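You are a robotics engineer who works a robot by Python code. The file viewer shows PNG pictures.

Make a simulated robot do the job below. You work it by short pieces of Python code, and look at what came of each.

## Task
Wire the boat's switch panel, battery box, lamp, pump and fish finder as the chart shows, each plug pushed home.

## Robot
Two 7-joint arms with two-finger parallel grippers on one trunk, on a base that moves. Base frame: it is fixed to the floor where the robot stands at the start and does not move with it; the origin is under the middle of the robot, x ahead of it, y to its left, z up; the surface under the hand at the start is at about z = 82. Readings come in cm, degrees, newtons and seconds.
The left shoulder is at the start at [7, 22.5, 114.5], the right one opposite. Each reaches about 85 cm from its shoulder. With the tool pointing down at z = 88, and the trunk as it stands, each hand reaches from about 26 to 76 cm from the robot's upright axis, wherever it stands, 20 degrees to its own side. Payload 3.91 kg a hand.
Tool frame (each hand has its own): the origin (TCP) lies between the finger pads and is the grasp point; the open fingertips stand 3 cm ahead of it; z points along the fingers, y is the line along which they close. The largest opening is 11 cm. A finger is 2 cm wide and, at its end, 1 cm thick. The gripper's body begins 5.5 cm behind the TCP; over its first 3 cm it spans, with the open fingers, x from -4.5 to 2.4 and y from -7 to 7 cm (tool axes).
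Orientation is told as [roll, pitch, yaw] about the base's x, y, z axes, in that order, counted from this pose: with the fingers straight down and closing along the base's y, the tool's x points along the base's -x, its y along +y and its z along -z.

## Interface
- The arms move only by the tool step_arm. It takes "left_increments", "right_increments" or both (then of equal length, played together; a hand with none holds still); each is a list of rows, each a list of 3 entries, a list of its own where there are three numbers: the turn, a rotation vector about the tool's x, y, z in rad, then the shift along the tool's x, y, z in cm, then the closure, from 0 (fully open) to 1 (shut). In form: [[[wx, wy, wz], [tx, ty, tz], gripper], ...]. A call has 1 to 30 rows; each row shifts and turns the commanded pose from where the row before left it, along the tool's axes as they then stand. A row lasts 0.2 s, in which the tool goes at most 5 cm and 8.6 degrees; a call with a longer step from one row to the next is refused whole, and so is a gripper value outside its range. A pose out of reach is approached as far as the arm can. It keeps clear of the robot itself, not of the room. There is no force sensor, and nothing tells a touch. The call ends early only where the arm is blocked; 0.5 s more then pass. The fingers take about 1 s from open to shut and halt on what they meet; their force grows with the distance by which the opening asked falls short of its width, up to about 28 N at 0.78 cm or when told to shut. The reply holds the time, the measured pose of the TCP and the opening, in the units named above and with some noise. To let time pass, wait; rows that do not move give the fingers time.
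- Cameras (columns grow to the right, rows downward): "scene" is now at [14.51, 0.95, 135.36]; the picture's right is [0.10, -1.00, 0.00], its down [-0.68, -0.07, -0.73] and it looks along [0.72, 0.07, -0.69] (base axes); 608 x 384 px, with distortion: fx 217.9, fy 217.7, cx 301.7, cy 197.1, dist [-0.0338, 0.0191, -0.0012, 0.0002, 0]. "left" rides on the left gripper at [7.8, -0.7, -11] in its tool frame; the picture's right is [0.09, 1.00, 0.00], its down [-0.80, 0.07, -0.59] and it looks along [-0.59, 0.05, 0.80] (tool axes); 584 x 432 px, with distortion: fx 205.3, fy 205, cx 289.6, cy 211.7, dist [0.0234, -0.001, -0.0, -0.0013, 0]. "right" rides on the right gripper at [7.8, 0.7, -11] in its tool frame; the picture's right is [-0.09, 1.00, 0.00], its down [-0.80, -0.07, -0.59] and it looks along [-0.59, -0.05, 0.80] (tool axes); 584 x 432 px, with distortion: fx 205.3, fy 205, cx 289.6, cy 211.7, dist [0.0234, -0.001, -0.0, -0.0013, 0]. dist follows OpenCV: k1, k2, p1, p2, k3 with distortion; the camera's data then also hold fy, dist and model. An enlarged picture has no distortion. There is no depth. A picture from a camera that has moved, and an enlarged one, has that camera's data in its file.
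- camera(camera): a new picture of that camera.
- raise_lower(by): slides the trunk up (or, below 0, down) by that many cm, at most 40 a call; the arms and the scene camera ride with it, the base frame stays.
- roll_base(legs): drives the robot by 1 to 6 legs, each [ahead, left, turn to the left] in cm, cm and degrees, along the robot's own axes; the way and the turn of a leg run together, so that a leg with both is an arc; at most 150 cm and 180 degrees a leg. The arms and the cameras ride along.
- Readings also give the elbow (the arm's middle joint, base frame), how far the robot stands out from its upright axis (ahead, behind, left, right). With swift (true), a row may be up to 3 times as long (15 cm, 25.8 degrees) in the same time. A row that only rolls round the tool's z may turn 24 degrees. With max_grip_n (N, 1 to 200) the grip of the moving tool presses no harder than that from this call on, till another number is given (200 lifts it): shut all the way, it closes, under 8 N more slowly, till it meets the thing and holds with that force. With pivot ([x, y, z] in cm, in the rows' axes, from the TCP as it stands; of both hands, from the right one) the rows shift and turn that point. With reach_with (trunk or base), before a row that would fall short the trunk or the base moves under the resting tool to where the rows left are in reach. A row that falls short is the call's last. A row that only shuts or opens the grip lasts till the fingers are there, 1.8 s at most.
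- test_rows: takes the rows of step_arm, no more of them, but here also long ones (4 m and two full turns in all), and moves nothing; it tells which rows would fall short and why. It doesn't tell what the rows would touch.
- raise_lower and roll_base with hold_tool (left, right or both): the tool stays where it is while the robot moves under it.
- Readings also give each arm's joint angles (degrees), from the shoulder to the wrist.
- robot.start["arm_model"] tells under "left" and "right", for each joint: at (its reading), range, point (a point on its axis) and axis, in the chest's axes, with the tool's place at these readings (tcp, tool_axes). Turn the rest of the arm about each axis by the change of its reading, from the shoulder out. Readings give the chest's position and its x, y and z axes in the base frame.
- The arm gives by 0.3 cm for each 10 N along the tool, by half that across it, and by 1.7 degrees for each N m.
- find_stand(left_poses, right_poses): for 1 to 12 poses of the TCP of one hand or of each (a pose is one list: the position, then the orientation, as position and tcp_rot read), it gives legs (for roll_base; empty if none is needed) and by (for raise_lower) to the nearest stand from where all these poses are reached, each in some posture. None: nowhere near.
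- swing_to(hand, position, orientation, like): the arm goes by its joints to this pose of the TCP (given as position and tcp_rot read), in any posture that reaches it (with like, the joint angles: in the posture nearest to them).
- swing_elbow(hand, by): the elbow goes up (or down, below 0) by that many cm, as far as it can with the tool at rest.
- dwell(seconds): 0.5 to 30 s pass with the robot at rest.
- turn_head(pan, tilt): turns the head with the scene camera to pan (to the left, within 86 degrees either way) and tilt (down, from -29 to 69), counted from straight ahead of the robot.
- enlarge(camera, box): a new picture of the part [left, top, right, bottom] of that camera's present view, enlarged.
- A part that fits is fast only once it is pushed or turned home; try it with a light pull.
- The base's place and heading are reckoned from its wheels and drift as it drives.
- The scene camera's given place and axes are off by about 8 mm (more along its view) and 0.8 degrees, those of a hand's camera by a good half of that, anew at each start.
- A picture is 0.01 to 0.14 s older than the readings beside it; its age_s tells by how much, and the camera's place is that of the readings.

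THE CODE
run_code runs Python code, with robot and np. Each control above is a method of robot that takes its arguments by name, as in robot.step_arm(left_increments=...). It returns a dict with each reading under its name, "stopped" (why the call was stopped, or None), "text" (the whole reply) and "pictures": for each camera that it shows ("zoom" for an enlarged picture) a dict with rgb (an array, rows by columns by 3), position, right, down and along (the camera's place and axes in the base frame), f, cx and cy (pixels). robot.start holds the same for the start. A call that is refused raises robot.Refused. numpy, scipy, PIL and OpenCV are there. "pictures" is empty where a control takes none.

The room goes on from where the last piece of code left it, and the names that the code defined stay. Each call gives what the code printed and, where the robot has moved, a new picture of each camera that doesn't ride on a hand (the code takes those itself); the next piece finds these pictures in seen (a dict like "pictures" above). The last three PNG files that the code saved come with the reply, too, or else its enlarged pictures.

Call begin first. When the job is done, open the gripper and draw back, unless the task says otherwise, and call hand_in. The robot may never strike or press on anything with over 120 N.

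Request:
begin()

```text
The code runs in /workdir/runs/start0.
clock: 0.0
left_position: [44.54, 22.07, 113.96]
left_tcp_rot: [0.0, 0.1, 0.0]
left_finger_gap: 10.99
left_joint angles: [157.4, 32.1, -134.2, 100.8, -83.8, 51.5, 139.1]
left_elbow: [18.45, 37.42, 138.1]
right_position: [52.17, -16.66, 119.49]
right_tcp_rot: [0.0, 0.0, -0.1]
right_finger_gap: 11.0
right_joint angles: [152.2, 5.9, -146.1, 71.0, -83.9, 70.1, 125.2]
right_elbow: [22.43, -24.7, 140.42]
trunk travel left (down, up): [-64.0, 30.0]
robot x, y, heading: [0.0, -0.0, -0.0]
stands out: [57.4, 26.5, 45.2, 31.8]
chest position: [0.29, 0.05, 114.53]
chest axes: [[1.0, 0.0, -0.0039], [0.0, 1.0, -0.0005], [0.0039, 0.0005, 1.0]]
head pan, tilt: [5.6, 43.3]
at 0 s; pictures: scene
```

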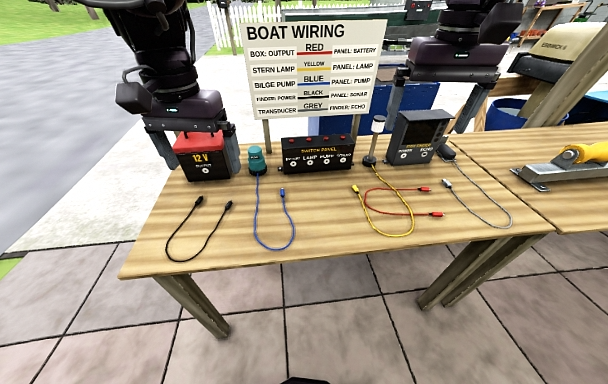

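```python
print(robot.start.keys())
print(robot.start['text'])
print(robot.start['arm_model'])
from PIL import Image
def save(p,name,scale=1):
    im=Image.fromarray(p['rgb'])
    if scale!=1: im=im.resize((int(im.width*scale),int(im.height*scale)),Image.LANCZOS)
    im.save(name)
r=robot.enlarge(camera='scene',box=[230,10,400,130]); save(r['pictures']['zoom'],'a.png')
print({k:v for k,v in r['pictures']['zoom'].items() if k!='rgb'}, r['pictures']['zoom']['rgb'].shape)
r=robot.enlarge(camera='scene',box=[150,110,340,270]); save(r['pictures']['zoom'],'b.png')
r=robot.enlarge(camera='scene',box=[330,90,530,250]); save(r['pictures']['zoom'],'c.png')
```

```text
dict_keys(['stopped', 'text', 'clock', 'left_position', 'left_tcp_rot', 'left_finger_gap', 'left_joint angles', 'left_elbow', 'right_position', 'right_tcp_rot', 'right_finger_gap', 'right_joint angles', 'right_elbow', 'trunk travel left (down, up)', 'robot x, y, heading', 'stands out', 'chest position', 'chest axes', 'head pan, tilt', 'pictures', 'arm_model'])
clock: 0.0
left_position: [44.54, 22.07, 113.96]
left_tcp_rot: [0.0, 0.1, 0.0]
left_finger_gap: 10.99
left_joint angles: [157.4, 32.1, -134.2, 100.8, -83.8, 51.5, 139.1]
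left_elbow: [18.45, 37.42, 138.1]
right_position: [52.17, -16.66, 119.49]
right_tcp_rot: [0.0, 0.0, -0.1]
right_finger_gap: 11.0
right_joint angles: [152.2, 5.9, -146.1, 71.0, -83.9, 70.1, 125.2]
right_elbow: [22.43, -24.7, 140.42]
trunk travel left (down, up): [-64.0, 30.0]
robot x, y, heading: [0.0, -0.0, -0.0]
stands out: [57.4, 26.5, 45.2, 31.8]
chest position: [0.29, 0.05, 114.53]
chest axes: [[1.0, 0.0, -0.0039], [0.0, 1.0, -0.0005], [0.0039, 0.0005, 1.0]]
head pan, tilt: [5.6, 43.3]
{'left': {'at': [157.4, 32.06, -134.23, 100.82, -83.82, 51.51, 139.12], 'range': [[-66.0, 170.0], [-23.0, 147.0], [-147.0, 147.0], [2.0, 144.0], [-84.0, 84.0], [-115.0, 115.0], [-172.0, 172.0]], 'point': [[6.56, 15.44, 0.05], [6.56, 22.44, 0.06], [9.46, 27.21, 7.11], [17.82, 37.14, 23.75], [39.13, 18.11, 23.53], [43.6, 21.96, 18.89], [43.63, 21.96, 13.39]], 'axis': [[0.0, -1.0, -0.0005], [-0.9247, -0.0002, 0.3807], [-0.3226, -0.5304, -0.7839], [0.5216, 0.5915, -0.6149], [-0.4652, -0.407, -0.7861], [-0.6549, 0.7557, -0.0037], [-0.0066, -0.0008, 1.0]], 'slides': [False, False, False, False, False, False, False], 'tcp': [43.72, 21.97, -0.11], 'tool_axes': [[-1.0, -0.0006, -0.0066], [-0.0006, 1.0, 0.0008], [0.0066, 0.0008, -1.0]]}, 'right': {'at': [152.22, 5.94, -146.12, 70.99, -83.85, 70.14, 125.16], 'range': [[-66.0, 170.0], [-23.0, 147.0], [-147.0, 147.0], [2.0, 144.0], [-84.0, 84.0], [-115.0, 115.0], [-172.0, 172.0]], 'point': [[6.56, -15.56, 0.04], [6.56, -22.56, 0.03], [10.7, -23.5, 7.97], [21.89, -24.57, 25.82], [47.09, -11.15, 26.92], [51.17, -16.92, 24.41], [51.23, -16.91, 18.91]], 'axis': [[0.0, -1.0, -0.0005], [0.8865, 0.0003, -0.4627], [0.4602, -0.1041, 0.8817], [-0.4544, 0.8256, 0.3346], [0.1866, -0.279, 0.942], [0.8174, 0.5761, 0.0087], [0.0097, 0.0014, -1.0]], 'slides': [False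, False, False, False, False, False, False], 'tcp': [51.36, -16.89, 5.41], 'tool_axes': [[-1.0, -0.0003, -0.0097], [-0.0003, 1.0, 0.0014], [0.0097, 0.0014, -1.0]]}}
{'position': array([ 14.51,   0.95, 135.36]), 'right': array([ 9.760e-02, -9.952e-01,  2.000e-04]), 'down': array([-0.6848, -0.0673, -0.7256]), 'along': array([ 0.7222,  0.0707, -0.6881]), 'f': 684.7, 'cx': 261.7, 'cy': 595.3, 'age_s': 0.024} (384, 608, 3)
at 0 s; pictures: a.png, b.png, c.png
```

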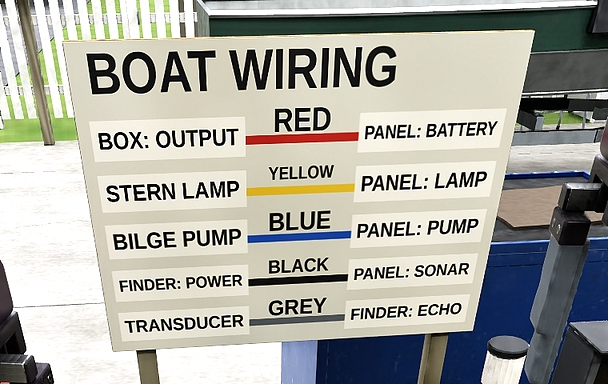

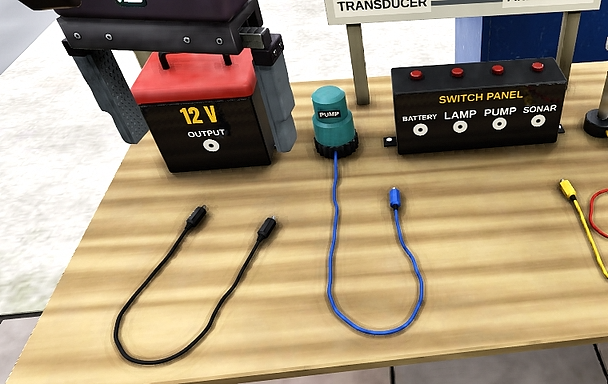

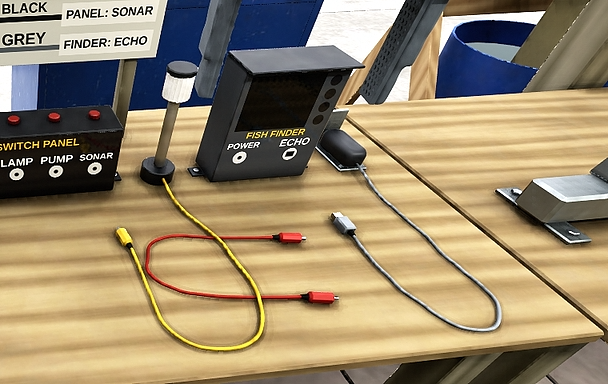

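```python
import cv2, time, json
from scipy.spatial.transform import Rotation as Rot
r=robot.camera(camera='left'); pl=r['pictures']['left']; save(pl,'a.png',2)
print({k:v for k,v in pl.items() if k!='rgb'})
r=robot.camera(camera='right'); pr=r['pictures']['right']; save(pr,'b.png',2)
print({k:v for k,v in pr.items() if k!='rgb'})
ps=robot.start['pictures']['scene']; print({k:v for k,v in ps.items() if k!='rgb'})
save(ps,'c.png',2)
```

```text
{'position': array([ 36.87,  21.32, 125.08]), 'right': array([-8.840e-02,  9.961e-01, -9.000e-04]), 'down': array([0.8013, 0.0717, 0.594 ]), 'along': array([ 0.5916,  0.0518, -0.8045]), 'f': 205.3, 'cx': 289.6, 'cy': 211.7, 'fy': 205.0, 'dist': array([ 0.0234, -0.001 , -0.    , -0.0013,  0.    ]), 'model': 'radial', 'age_s': 0.042}
{'position': array([ 44.47, -15.97, 130.56]), 'right': array([0.0864, 0.9962, 0.001 ]), 'down': array([ 0.8002, -0.07  ,  0.5956]), 'along': array([ 0.5935, -0.0507, -0.8033]), 'f': 205.3, 'cx': 289.6, 'cy': 211.7, 'fy': 205.0, 'dist': array([ 0.0234, -0.001 , -0.    , -0.0013,  0.    ]), 'model': 'radial', 'age_s': 0.036}
{'position': array([ 14.51,   0.95, 135.36]), 'right': array([ 9.760e-02, -9.952e-01,  2.000e-04]), 'down': array([-0.6848, -0.0673, -0.7256]), 'along': array([ 0.7222,  0.0707, -0.6881]), 'f': 217.9, 'cx': 301.7, 'cy': 197.1, 'fy': 217.7, 'dist': array([-0.0338,  0.0191, -0.0012,  0.0002,  0.    ]), 'model': 'radial', 'age_s': 0.024}
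at 0 s; pictures: a.png, b.png, c.png
```

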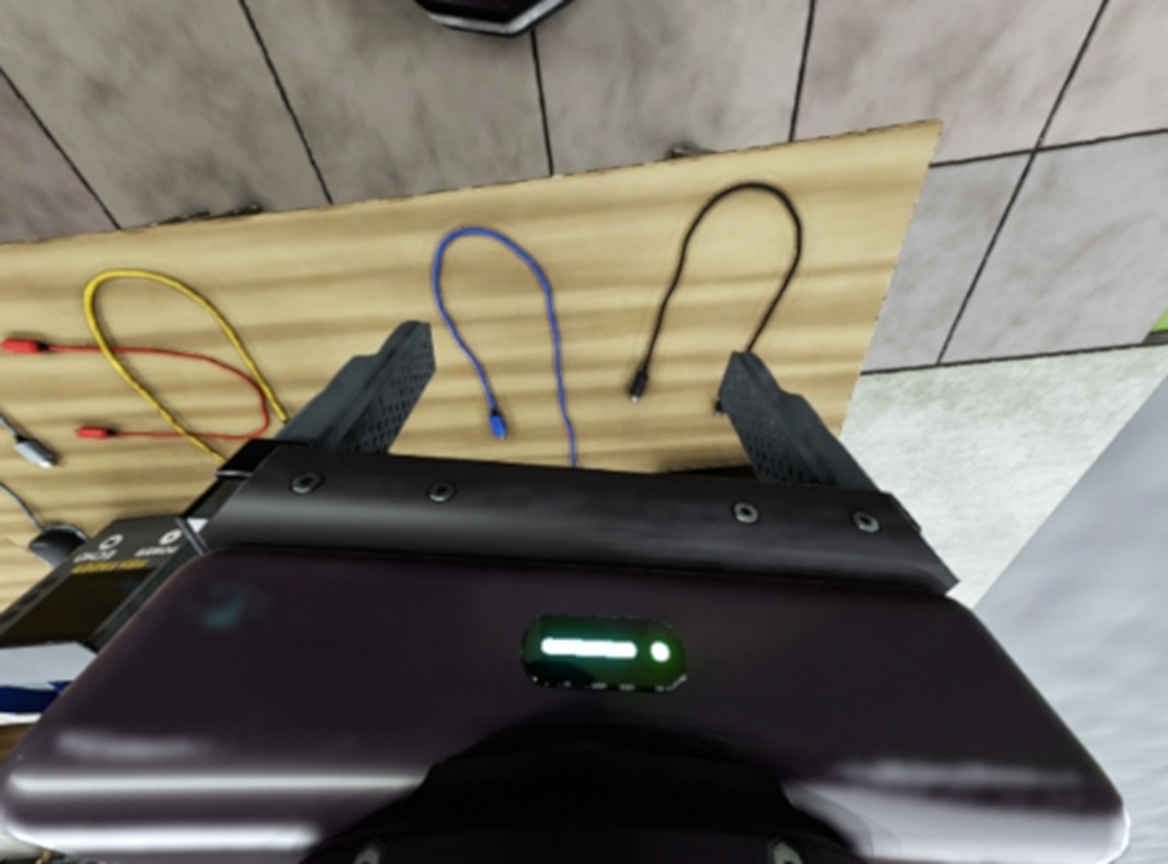

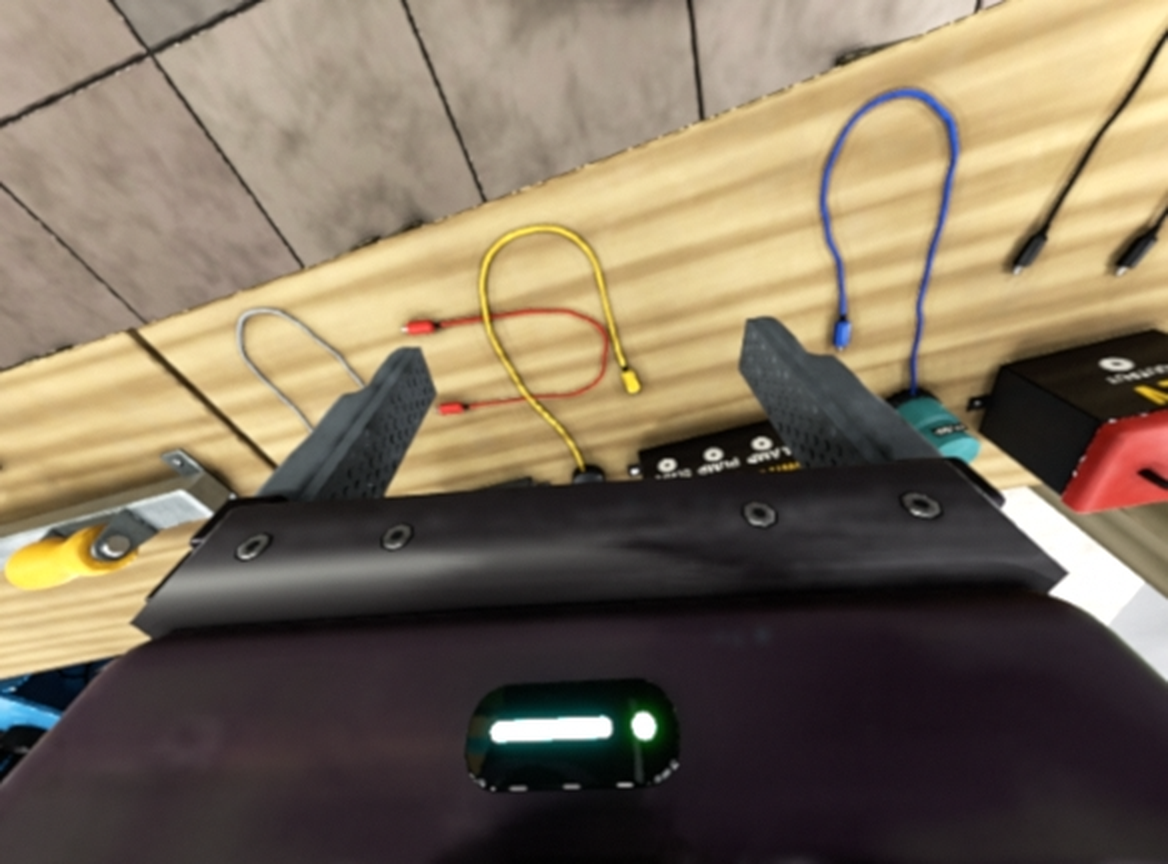

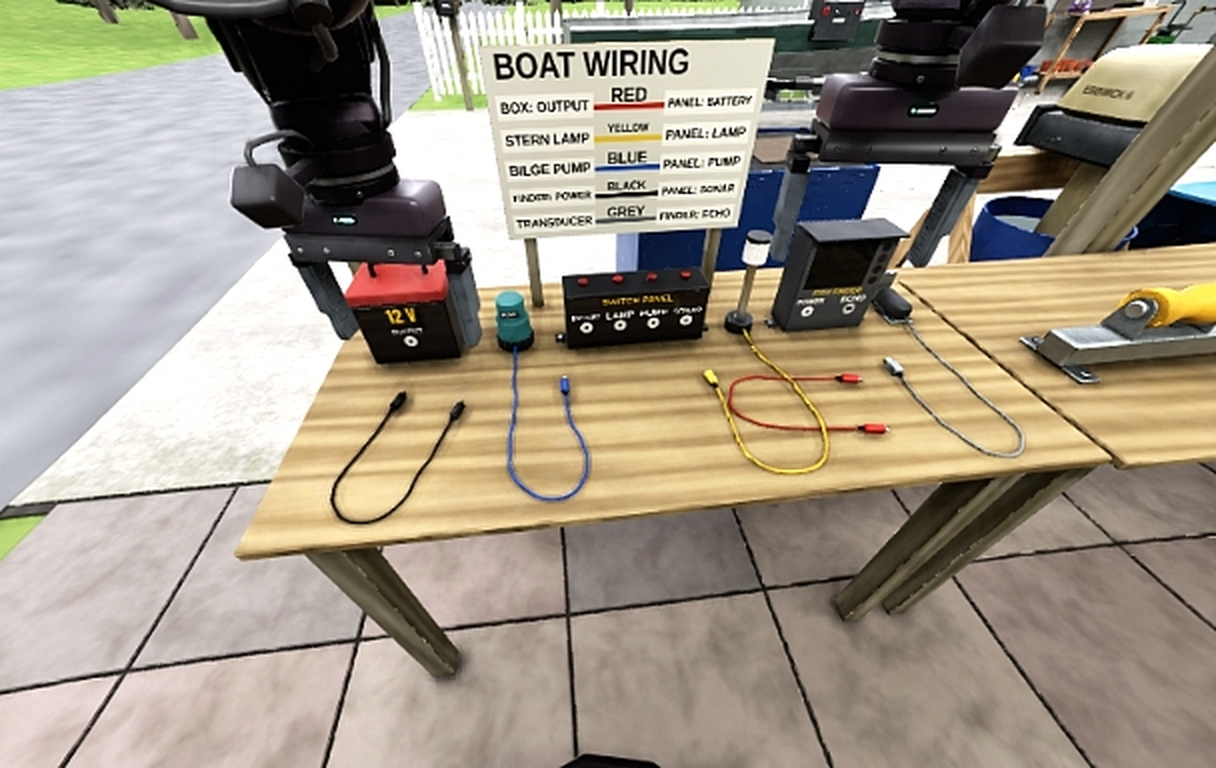

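```python
def Kd(p):
    K=np.array([[p['f'],0,p['cx']],[0,p.get('fy',p['f']),p['cy']],[0,0,1.]])
    d=np.array(p.get('dist',np.zeros(5)),float)
    return K,d
def Rc(p):
    R=np.stack([p['right'],p['down'],p['along']],1)
    U,_,Vt=np.linalg.svd(R); return U@Vt
def ray(p,u,v):
    K,d=Kd(p)
    xy=cv2.undistortPointsIter(np.array([[[u,v]]],float),K,d,None,None,(3,50,1e-9))[0,0]
    w=Rc(p)@np.array([xy[0],xy[1],1.]); return np.array(p['position'],float),w/np.linalg.norm(w)
def onz(p,u,v,z=82):
    o,w=ray(p,u,v); return o+w*(z-o[2])/w[2]
def onplane(p,u,v,P,n):
    o,w=ray(p,u,v); n=np.array(n,float); return o+w*((np.array(P)-o)@n)/(w@n)
def proj(p,X):
    K,d=Kd(p); X=np.atleast_2d(np.array(X,float))
    c=(X-p['position'])@Rc(p)
    uv,_=cv2.projectPoints(c,np.zeros(3),np.zeros(3),K,d); return uv[:,0]
def tri(rays):
    A=np.zeros((3,3));b=np.zeros(3)
    for o,w in rays:
        M=np.eye(3)-np.outer(w,w);A+=M;b+=M@o
    X=np.linalg.solve(A,b)
    return X,[round(float(np.linalg.norm(np.cross(X-o,w))),2) for o,w in rays]
np.set_printoptions(precision=2,suppress=True,linewidth=150)
S=lambda u,v: ray(ps,u/2-.25,v/2-.25)
L=lambda u,v: ray(pl,u/2-.25,v/2-.25)
Rr=lambda u,v: ray(pr,u/2-.25,v/2-.25)
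print('blue',tri([S(565,385),L(498,425),Rr(842,331)]))
print('black r',tri([S(458,410),L(639,383),Rr(1030,251)]))
print('black l',tri([S(399,401),Rr(1136,251)]))
print('red near',tri([S(875,429),L(22,346),Rr(420,327)]))
print('red far',tri([S(850,378),L(93,433),Rr(452,408)]))
print('yellow',tri([S(711,378),Rr(631,381)]))
print('grey',tri([S(893,367),L(35,452)]))
print('box out',tri([S(411,341),Rr(1116,365)]))
print('lamp',tri([S(620,325),Rr(762,443)]))
print('pump',tri([S(653,323),Rr(713,455)]))
print('sonar',tri([S(686,320),Rr(668,466)]))
print('power',tri([S(807,312),L(170,537)]))
print('echo',tri([S(849,309),L(110,543)]))
print('corner',tri([S(236,553),L(940,120)]))
r=robot.enlarge(camera='scene',box=[275,125,365,182]); z1=r['pictures']['zoom']; save(z1,'a.png',1.5)
r=robot.enlarge(camera='scene',box=[380,135,470,197]); z2=r['pictures']['zoom']; save(z2,'b.png',1.5)
r=robot.enlarge(camera='scene',box=[345,175,455,242]); z3=r['pictures']['zoom']; save(z3,'c.png',1.5)
```

```text
blue (array([67.82, 13.36, 85.03]), [1.0, 0.72, 0.53])
black r (array([60.17, 29.4 , 85.43]), [0.79, 0.69, 0.35])
black l (array([60.71, 38.43, 86.55]), [0.26, 0.26])
red near (array([ 62.88, -36.43,  84.35]), [1.09, 1.01, 0.2])
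red far (array([ 74.33, -35.78,  84.77]), [1.2, 1.06, 0.16])
yellow (array([ 70.73, -11.73,  87.15]), [0.2, 0.2])
grey (array([ 78.55, -44.83,  84.54]), [1.14, 1.14])
box out (array([71.58, 39.95, 90.35]), [0.25, 0.25])
lamp (array([79.12,  4.21, 90.8 ]), [0.34, 0.34])
pump (array([80.75, -1.63, 90.57]), [0.29, 0.29])
sonar (array([81.62, -7.47, 91.1 ]), [0.23, 0.23])
power (array([ 89.21, -30.95,  88.54]), [0.99, 0.99])
echo (array([ 91.19, -39.5 ,  88.51]), [1.01, 1.01])
corner (array([34.9 , 49.11, 84.48]), [0.26, 0.26])
at 0 s; pictures: a.png, b.png, c.png
```

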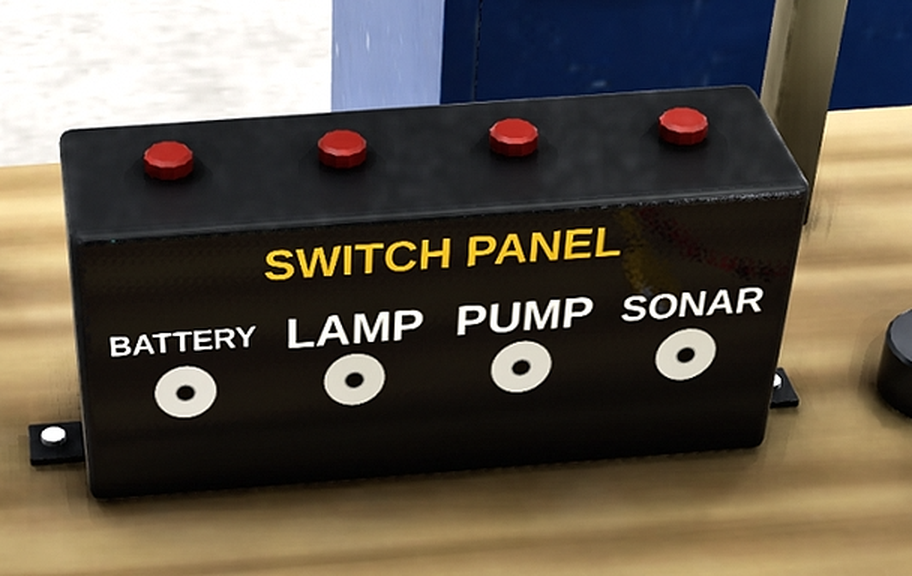

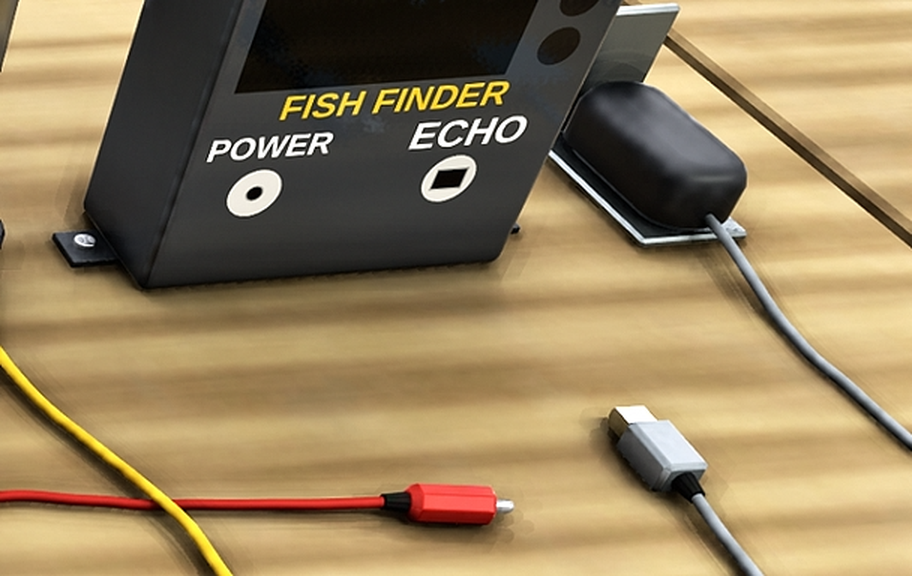

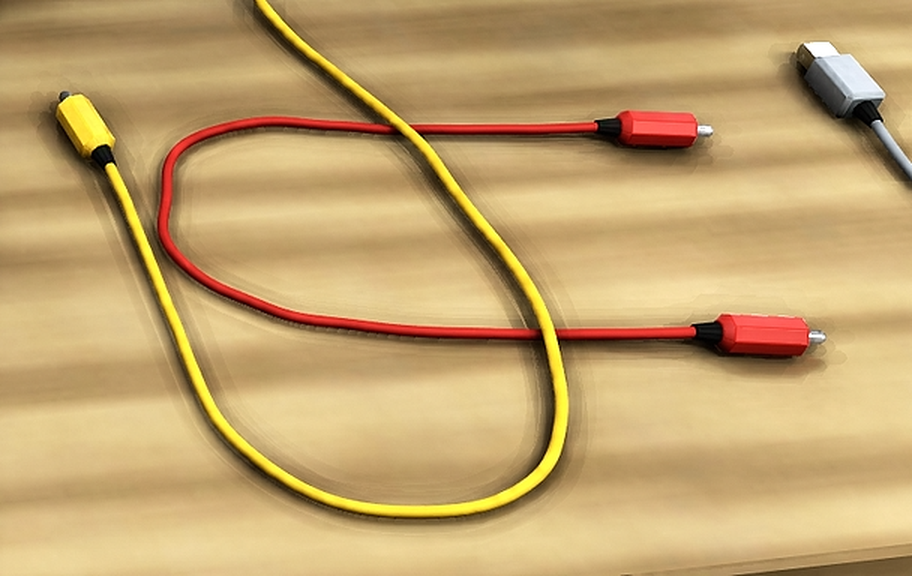

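```python
for uv in [(236,553),(600,521),(900,486),(1110,459)]:
    print(onz(ps,uv[0]/2-.25,uv[1]/2-.25,83))
for uv in [(940,120),(600,171),(10,241)]:
    print(onz(pl,uv[0]/2-.25,uv[1]/2-.25,83))
for uv in [(1000,0),(600,162),(10,368)]:
    print(onz(pr,uv[0]/2-.25,uv[1]/2-.25,83))
print('base front',onz(ps,305,378,30),onz(pl,255,18,30))
R0=np.diag([-1.,1,-1])
def RR(rpy): return Rot.from_euler('xyz',rpy,degrees=True).as_matrix()@R0
def rpy(R): return Rot.from_matrix(R@R0).as_euler('xyz',degrees=True)
st=dict(robot.start)
def upd(r):
    for k,v in r.items():
        if k not in('pictures',): st[k]=v
    return r
def pose(h): return np.array(st[h+'_position'],float),RR(st[h+'_tcp_rot'])
r=robot.camera(camera='left'); print(r.keys()); print(r['text'])
r=robot.dwell(seconds=0.5); print(r['text'])
```

```text
[35.55 50.18 83.  ]
[44.89  4.45 83.  ]
[ 54.5 -38.1  83. ]
[ 62.67 -71.71  83.  ]
[34.71 50.42 83.  ]
[40.37 23.38 83.  ]
[ 51.48 -30.4   83.  ]
[40.48 18.21 83.  ]
[ 48.15 -14.24  83.  ]
[ 64.62 -89.58  83.  ]
base front [26.21  0.84 30.  ] [27.33  8.83 30.  ]
dict_keys(['stopped', 'text', 'taken', 'pictures'])
taken
clock: 0.5
left_position: [44.54, 22.09, 113.95]
left_tcp_rot: [0.0, 0.1, 0.1]
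left_finger_gap: 10.99
left_joint angles: [157.4, 32.1, -134.2, 100.8, -83.9, 51.5, 139.1]
left_elbow: [18.45, 37.42, 138.1]
right_position: [52.21, -16.77, 119.43]
right_tcp_rot: [0.0, 0.1, -0.1]
right_finger_gap: 11.0
right_joint angles: [152.2, 5.9, -146.1, 71.1, -83.9, 70.1, 125.2]
right_elbow: [22.43, -24.7, 140.42]
trunk travel left (down, up): [-64.0, 30.0]
robot x, y, heading: [0.0, -0.0, -0.0]
stands out: [57.4, 26.5, 45.3, 31.8]
chest position: [0.3, 0.05, 114.53]
chest axes: [[1.0, 0.0, -0.0039], [0.0, 1.0, -0.0006], [0.0039, 0.0006, 1.0]]
head pan, tilt: [5.6, 43.3]
at 1 s; pictures: scene
```

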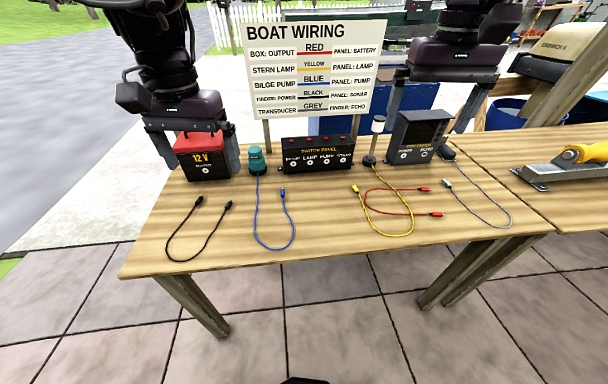

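```python
r=upd(robot.roll_base(legs=[[0,0,12.3],[13,-17,0]])); print(r['text'])
r=upd(robot.turn_head(pan=0,tilt=40)); print(r['text'])
```

```text
clock: 3.6
left_position: [55.3, 16.55, 113.96]
left_tcp_rot: [0.0, 0.1, 12.1]
left_finger_gap: 10.99
left_joint angles: [157.4, 32.0, -134.2, 100.8, -83.9, 51.6, 139.1]
left_elbow: [26.38, 25.84, 138.09]
right_position: [70.98, -19.59, 119.52]
right_tcp_rot: [0.0, 0.0, 12.0]
right_finger_gap: 11.0
right_joint angles: [152.2, 5.8, -146.2, 70.9, -83.9, 70.2, 125.0]
right_elbow: [43.2, -33.4, 140.23]
trunk travel left (down, up): [-64.0, 30.0]
robot x, y, heading: [16.18, -14.61, 12.1]
stands out: [57.4, 26.5, 45.2, 31.8]
chest position: [16.65, -14.04, 114.45]
chest axes: [[0.978, 0.2085, -0.0041], [-0.2085, 0.978, -0.0003], [0.004, 0.0012, 1.0]]
head pan, tilt: [5.6, 43.3]
clock: 4.6
left_position: [55.28, 16.59, 113.97]
left_tcp_rot: [0.0, 0.1, 12.1]
left_finger_gap: 10.99
left_joint angles: [157.3, 32.0, -134.2, 100.7, -83.9, 51.6, 139.1]
left_elbow: [26.38, 25.84, 138.09]
right_position: [70.97, -19.55, 119.54]
right_tcp_rot: [0.0, -0.1, 12.0]
right_finger_gap: 11.0
right_joint angles: [152.2, 5.8, -146.2, 70.9, -83.9, 70.3, 125.0]
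right_elbow: [43.21, -33.31, 140.45]
trunk travel left (down, up): [-64.0, 30.0]
robot x, y, heading: [16.18, -14.6, 12.1]
stands out: [57.4, 26.5, 45.2, 31.8]
chest position: [16.62, -14.02, 114.45]
chest axes: [[0.978, 0.2087, -0.0039], [-0.2087, 0.978, -0.0005], [0.0037, 0.0013, 1.0]]
head pan, tilt: [0.0, 40.1]
at 5 s; pictures: scene
```

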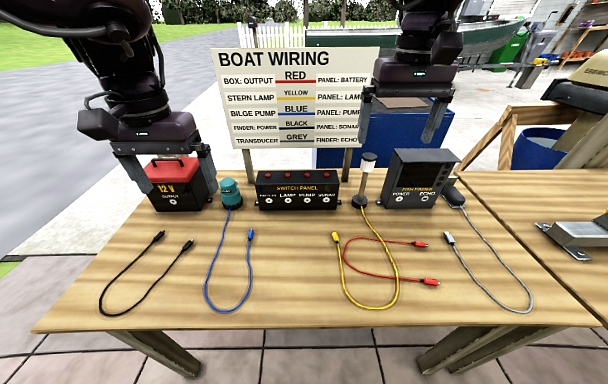

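```python
WO=np.array([16.18,-14.6,0]); WR=Rot.from_euler('z',12.1,degrees=True).as_matrix()
def toW(p): return WR.T@(np.array(p,float)-WO)
def toB(p): return WR@np.array(p,float)+WO
def pose(h): return toW(st[h+'_position']),WR.T@RR(st[h+'_tcp_rot'])
def picW(p):
    q=dict(p); q['position']=toW(p['position'])
    for k in('right','down','along'): q[k]=WR.T@np.array(p[k])
    return q
def cam(c):
    p=picW(robot.camera(camera=c)['pictures'][c]); p['cam']=c; return p
def zoom(c,box):
    p=picW(robot.enlarge(camera=c,box=[float(b) for b in box])['pictures']['zoom']); p['cam']=c; return p
grip={'left':0.,'right':0.}
def mkrows(p0,Ra,p1,Rb,g,v=3.,w=6.,nmin=1):
    rv=Rot.from_matrix(Ra.T@Rb).as_rotvec()
    n=int(max(nmin,np.ceil(np.linalg.norm(p1-p0)/v),np.ceil(np.degrees(np.linalg.norm(rv))/w)))
    rows=[];R=Ra
    for i in range(n):
        rows.append([list(map(float,rv/n)),list(map(float,R.T@((p1-p0)/n))),float(g)])
        R=R@Rot.from_rotvec(rv/n).as_matrix()
    return rows
def show(h):
    p,R=pose(h); print(h,p,rpy(R),'gap',st[h+'_finger_gap'],'q',st[h+'_joint angles'],'elb',toW(st[h+'_elbow']))
def test(h,wps):
    p,R=pose(h); rows=[]
    for q,o in wps:
        Q=RR(o); q=np.array(q,float)
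        rows+=mkrows(p,R,q,Q,0,v=12,w=25); p,R=q,Q
    return robot.test_rows(**{h+'_increments':rows})['text']
sc=cam('scene')
P={}
for k,uv,z in [('box',(173,201),88.5),('bat',(268,201),88.5),('lamp',(288,201),88.5),('pump',(307,201),88.5),('sonar',(326,200),88.5),('power',(399,199),88.5),('echo',(425,198),88.5),
  ('blkL',(159,236),84),('blkR',(188,245),84),('blue',(250,235),84),('yel',(335,236),84),('redF',(419,244),84),('redN',(431,282),84),('grey',(449,238),84)]:
    P[k]=onz(sc,*uv,z); print(k,P[k])
show('left');show('right')
print(test('left',[((45,20,105),(0,-30,0)),((61,40,90),(0,-30,0)),((61,0,90),(0,-30,0)),((61,-10,90),(0,-30,0))]))
print(test('right',[((45,-20,105),(0,-30,0)),((61,-40,90),(0,-30,0)),((61,0,90),(0,-30,0)),((61,10,90),(0,-30,0))]))
```

```text
box [68.81 43.09 88.5 ]
bat [68.87 11.44 88.5 ]
lamp [68.87  4.85 88.5 ]
pump [68.87 -1.41 88.5 ]
sonar [69.37 -7.71 88.5 ]
power [ 69.85 -32.23  88.5 ]
echo [ 70.35 -41.27  88.5 ]
blkL [57.63 44.14 84.  ]
blkR [54.31 33.82 84.  ]
blue [58.2  16.17 84.  ]
yel [57.82 -9.8  84.  ]
redF [ 54.66 -34.35  84.  ]
redN [ 42.69 -32.53  84.  ]
grey [ 56.84 -44.48  84.  ]
left [ 44.77  22.3  113.97] [0.  0.1 0. ] gap 10.99 q [157.3, 32.0, -134.2, 100.7, -83.9, 51.6, 139.1] elb [ 18.45  37.4  138.09]
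right [ 52.54 -16.33 119.54] [-0.  -0.1 -0.1] gap 11.0 q [152.2, 5.8, -146.2, 70.9, -83.9, 70.3, 125.0] elb [ 22.51 -23.96 140.45]
every row is in reach
every row is in reach
at 5 s; pictures: scene
```

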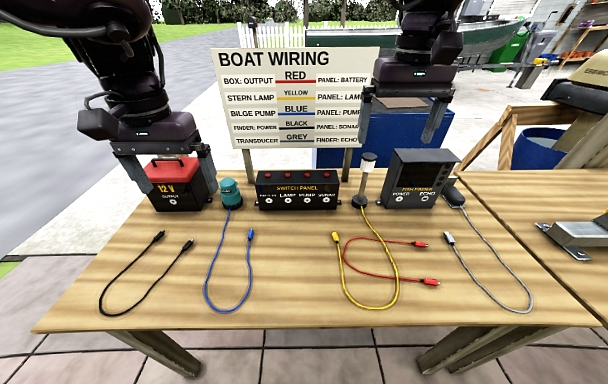

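```python
def step(h,rows,**kw):
    r=upd(robot.step_arm(**{h+'_increments':rows},**kw))
    if r['stopped']: print('STOPPED:',r['stopped'])
    return r
def go(h,p,o=None,g=None,v=3.,w=6.,nmin=1,**kw):
    p0,Ra=pose(h)
    Rb=Ra if o is None else (RR(o) if np.ndim(o)==1 else o)
    if g is not None: grip[h]=g
    rows=mkrows(p0,Ra,np.array(p,float),Rb,grip[h],v,w,nmin)
    for i in range(0,len(rows),30):
        r=step(h,rows[i:i+30],**kw)
        if r['stopped']: break
    p1,R1=pose(h)
    e=np.linalg.norm(p1-p); ea=np.degrees(Rot.from_matrix(R1.T@Rb).magnitude())
    if e>0.4 or ea>1.5: print('  off by',p1-p,round(ea,1)); print(r['text'][:200])
    return r
def sv(p,name,scale=1.5):
    im=Image.fromarray(p['rgb'])
    if p.get('cam') in('left','right'): im=im.rotate(180)
    im=im.resize((int(im.width*scale),int(im.height*scale)),Image.LANCZOS); im.save(name)
go('left',(48,14,100),(0,-30,0)); show('left')
go('right',(48,-28,100),(0,-30,0)); show('right')
a=cam('left'); sv(a,'a.png',2); b=cam('right'); sv(b,'b.png',2)
```

```text
left [ 48.06  14.06 100.1 ] [  0.2 -29.8   0. ] gap 10.99 q [127.4, 40.7, -111.0, 125.2, -73.7, -4.7, 172.8] elb [ 26.38  41.01 128.5 ]
  off by [-0.36 -0.48  0.08] 0.4
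clock: 9.6
left_position: [60.12, 8.97, 100.31]
left_tcp_rot: [0.3, -29.8, 12.1]
left_finger_gap: 10.99
left_joint angles: [127.1, 40.6, -111.2, 125.1, -73.5, -5.0, 172.8]
left_elbow: [34.16, 31.1, 12
right [ 47.64 -28.48 100.08] [  0.3 -29.9   0.1] gap 11.0 q [142.1, 70.5, -128.7, 127.7, -71.2, -4.7, 143.6] elb [ 14.83 -49.9  122.63]
at 10 s; pictures: scene, a.png, b.png
```

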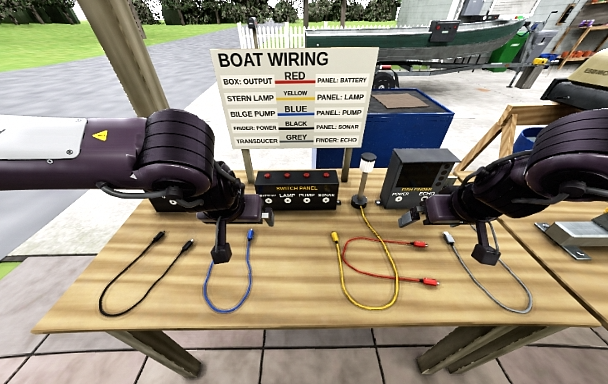

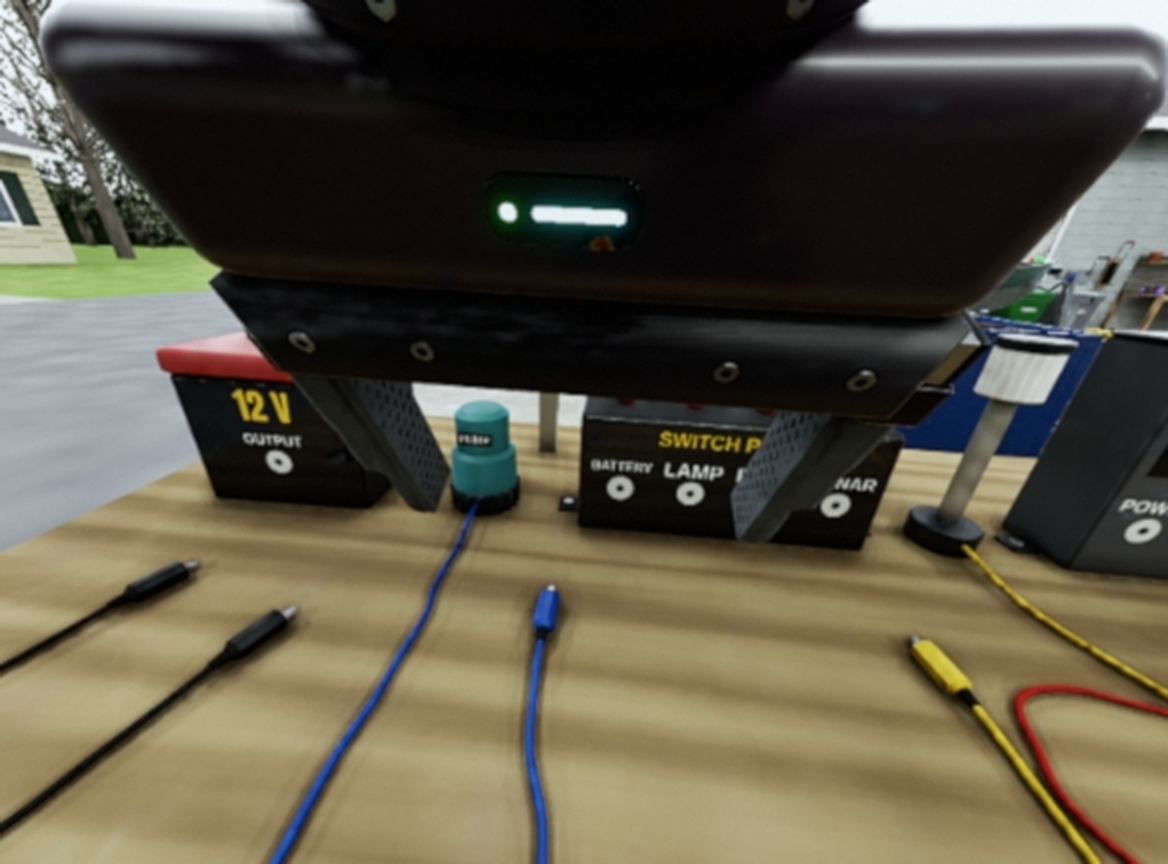

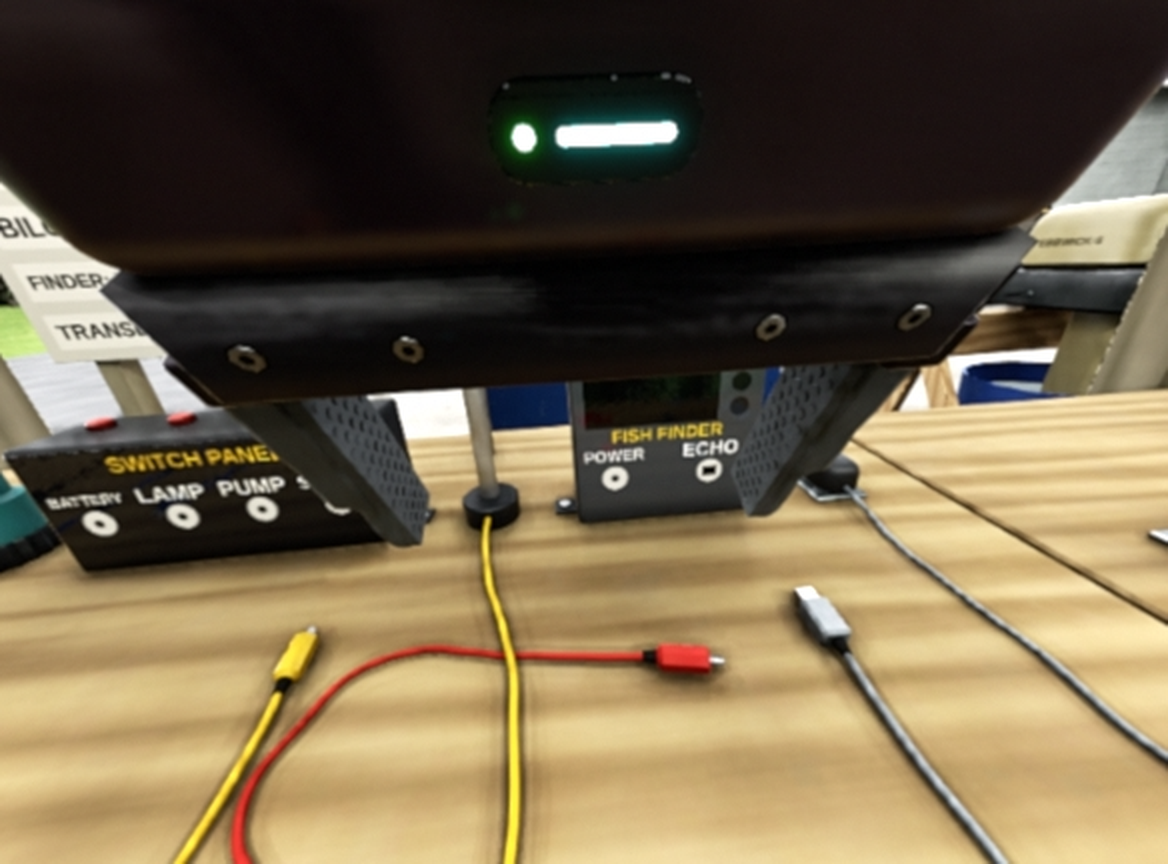

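```python
def ua(p,u,v,scale=2):  # pixel in saved (rotated, scaled) picture -> raw pixel
    H,W=p['rgb'].shape[:2]
    u=(u+.5)/scale-.5; v=(v+.5)/scale-.5
    if p.get('cam') in('left','right'): return W-1-u,H-1-v
    return u,v
for k,l,r_,s in [('bat',(620,488),(100,523),(268,201)),('lamp',(690,494),(183,516),(288,201)),('power',(1142,531),(615,477),(399,199))]:
    print(k,tri([ray(a,*ua(a,*l)),ray(b,*ua(b,*r_))]),tri([ray(a,*ua(a,*l)),ray(b,*ua(b,*r_)),ray(sc,*s)]))
print('box',tri([ray(a,*ua(a,278,461)),ray(sc,173,201)]))
for i in range(3):
    q=robot.camera(camera='left')['pictures']['left']; print(np.round(q['position'],3).tolist(),np.round(q['along'],4).tolist())
u,v=ua(a,620,488); z=zoom('left',[u-24,v-18,u+24,v+18]); sv(z,'a.png'); print({k:v for k,v in z.items() if k!='rgb'})
u,v=ua(b,709,470); z=zoom('right',[u-24,v-18,u+24,v+18]); sv(z,'b.png')
u,v=ua(a,545,612); z=zoom('left',[u-40,v-30,u+40,v+30]); sv(z,'c.png')
```

```text
bat (array([67.8 , 11.92, 87.08]), [0.16, 0.16]) (array([68.46, 11.84, 87.34]), [0.41, 0.8, 1.19])
lamp (array([68.  ,  5.69, 86.94]), [0.11, 0.11]) (array([68.58,  5.41, 87.24]), [0.49, 0.8, 1.25])
power (array([ 69.27, -31.9 ,  86.38]), [0.22, 0.22]) (array([ 70.18, -32.46,  86.58]), [0.87, 0.62, 1.31])
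box (array([70.41, 45.13, 86.47]), [0.64, 0.64])
[48.46, 5.78, 105.9] [0.8821, 0.2437, -0.4029]
[48.46, 5.78, 105.9] [0.8821, 0.2437, -0.4029]
[48.46, 5.78, 105.9] [0.8821, 0.2437, -0.4029]
{'position': array([ 35.83,  13.16, 105.9 ]), 'right': array([-0.08,  1.  , -0.04]), 'down': array([0.4 , 0.07, 0.91]), 'along': array([ 0.91,  0.05, -0.4 ]), 'f': 2486.4, 'cx': 489.9, 'cy': 515.3, 'age_s': 0.044, 'cam': 'left'}
at 10 s; pictures: a.png, b.png, c.png
```

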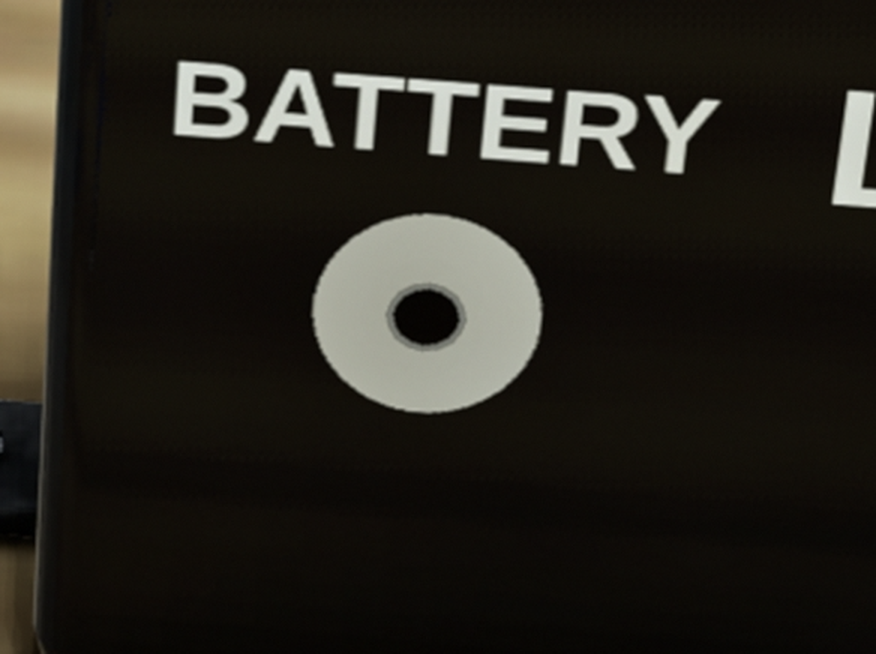

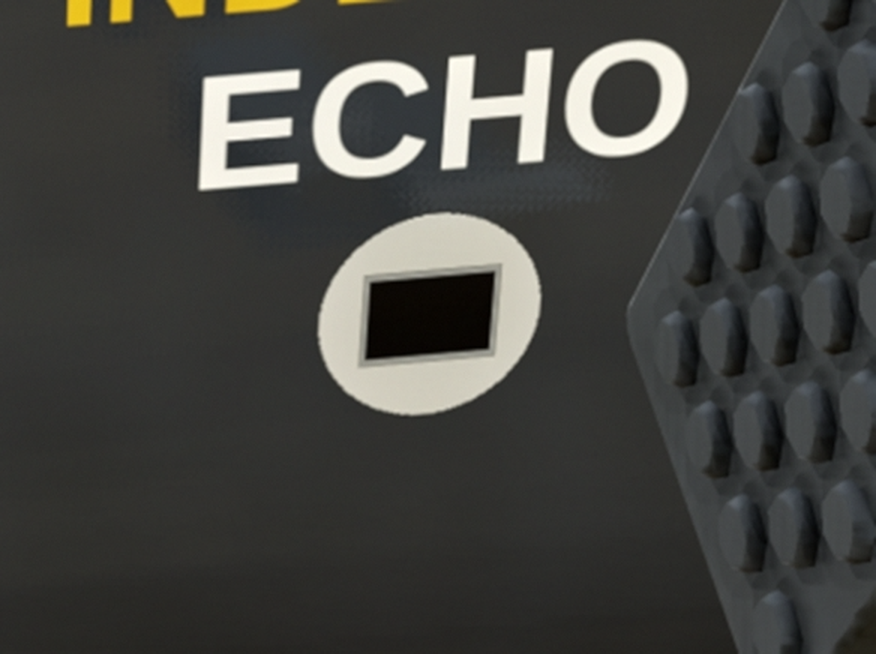

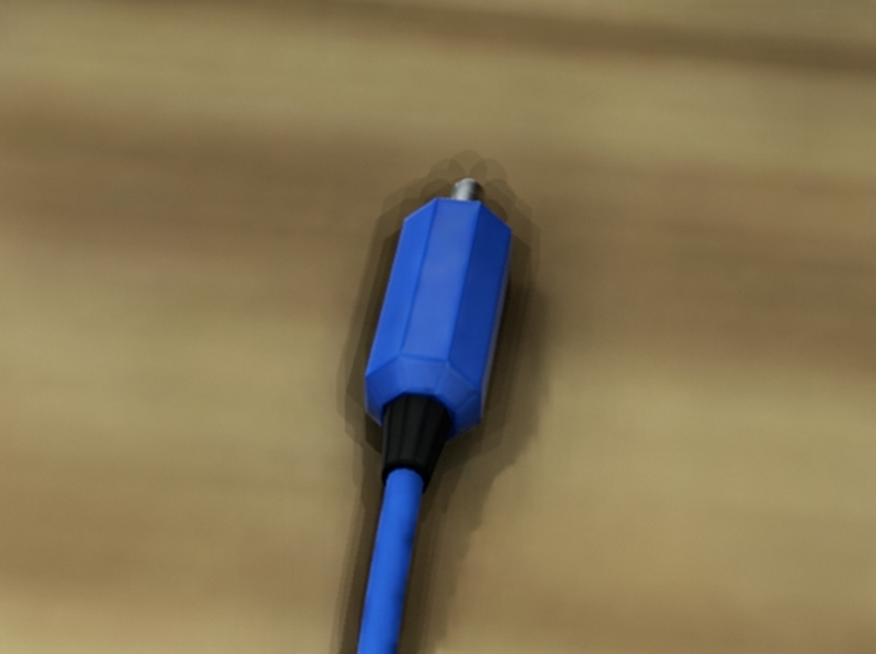

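```python
SK={'box':np.array([68.5,43.8,87.]),'bat':np.array([67.8,11.92,87.08]),'lamp':np.array([68,5.69,86.94]),'pump':np.array([68.2,-0.6,86.9]),'sonar':np.array([68.3,-6.8,86.8]),'power':np.array([69.27,-31.9,86.4]),'echo':np.array([69.3,-40.7,86.4])}
def rays(p,uv):
    uv=np.asarray(uv,float)
    K,d=Kd(p)
    xy=cv2.undistortPointsIter(uv.reshape(-1,1,2),K,d,None,None,(3,50,1e-9))[:,0]
    w=np.c_[xy,np.ones(len(xy))]@Rc(p).T
    return w/np.linalg.norm(w,axis=1)[:,None]
def fitcirc(xy):
    A=np.c_[2*xy,np.ones(len(xy))]; s=np.linalg.lstsq(A,(xy**2).sum(1),rcond=None)[0]
    c=s[:2]; r=np.sqrt(s[2]+c@c); return c,r,np.linalg.norm(xy-c,axis=1)-r
def ringfind(z,X):
    g=cv2.GaussianBlur(cv2.cvtColor(z['rgb'],cv2.COLOR_RGB2GRAY),(0,0),1.0)
    lo=np.percentile(g,30); hi=np.percentile(g,98.5)
    m=(g>(lo+hi)/2).astype(np.uint8)
    cs,_=cv2.findContours(m,cv2.RETR_EXTERNAL,cv2.CHAIN_APPROX_NONE)
    best=None
    for c in cs:
        if len(c)<80: continue
        w=rays(z,c[:,0]); o=z['position']
        Q=o+w*((X[0]-o[0])/w[:,0])[:,None]
        cc,r,res=fitcirc(Q[:,1:])
        if 0.95<r<1.45 and res.std()<0.035:
            d=np.linalg.norm(cc-X[1:])
            if d<2.8 and (best is None or d<best[0]): best=(d,np.array([X[0],*cc]),r,res.std(),c[:,0])
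    return best
def obs_ring(c,full,k,half=3.2):
    X=SK[k]; u,v=proj(full,X)[0]; H,W=full['rgb'].shape[:2]
    dep=(X-full['position'])@full['along']
    if dep<3: return None
    hw=max(24,full['f']*half/dep*1.35); hh=hw*H/W
    if u-hw*.6<0 or u+hw*.6>W or v-hh*.6<0 or v+hh*.6>H: return None
    try: z=zoom(c,[max(0,u-hw),max(0,v-hh),min(W,u+hw),min(H,v+hh)])
    except robot.Refused as e: return None
    bst=ringfind(z,X)
    if bst is None: return None
    d=(bst[1]-z['position'])@Rc(z)
    return dict(cam=c,k=k,o=z['position'].copy(),R=Rc(z),xy=d[:2]/d[2],rad=bst[2]/d[2],X=bst[1],r=bst[2],res=bst[3],tcp=pose(c) if c!='scene' else None)
OBS=[]
def collect(c,keys=None):
    full=cam(c); out=[]
    for k in keys or SK:
        ob=obs_ring(c,full,k)
        if ob: OBS.append(ob); out.append(f"{k}:{ob['X'][1]:.2f},{ob['X'][2]:.2f},r{ob['r']:.3f}")
    print(c,out)
collect('left');collect('right');collect('scene')
for i in range(4):
    upd(robot.dwell(seconds=0.5)); q=cam('left'); p,R=pose('left')
    print(np.round(p,2),np.round(q['position'],3).tolist(),np.round(R.T@(q['position']-p),3).tolist(), np.round(R.T@q['along'],4).tolist())
```

```text
left ['box:44.15,87.13,r1.140', 'bat:12.02,87.36,r1.105', 'lamp:5.81,87.21,r1.113', 'sonar:-6.75,86.96,r1.123']
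right ['bat:12.07,86.94,r1.153', 'lamp:5.79,86.91,r1.158', 'pump:-0.52,86.87,r1.161', 'power:-31.81,86.65,r1.179', 'echo:-40.82,86.74,r1.173']
scene ['bat:10.92,89.64,r1.094', 'lamp:4.77,89.57,r1.096', 'pump:-1.42,89.48,r1.100', 'power:-31.92,89.04,r1.117']
[ 47.92  13.84 100.31] [35.857, 13.166, 105.9] [7.687, -0.62, -10.848] [-0.5926, 0.0491, 0.804]
[ 47.92  13.84 100.31] [35.847, 13.168, 105.9] [7.696, -0.618, -10.852] [-0.5926, 0.0491, 0.804]
[ 47.92  13.85 100.31] [35.847, 13.168, 105.9] [7.697, -0.628, -10.854] [-0.5926, 0.0491, 0.804]
[ 47.92  13.85 100.31] [35.847, 13.168, 105.9] [7.697, -0.628, -10.854] [-0.5926, 0.0491, 0.804]
at 12 s; pictures: scene, 049_zoom.png, 050_zoom.png, 051_zoom.png
```

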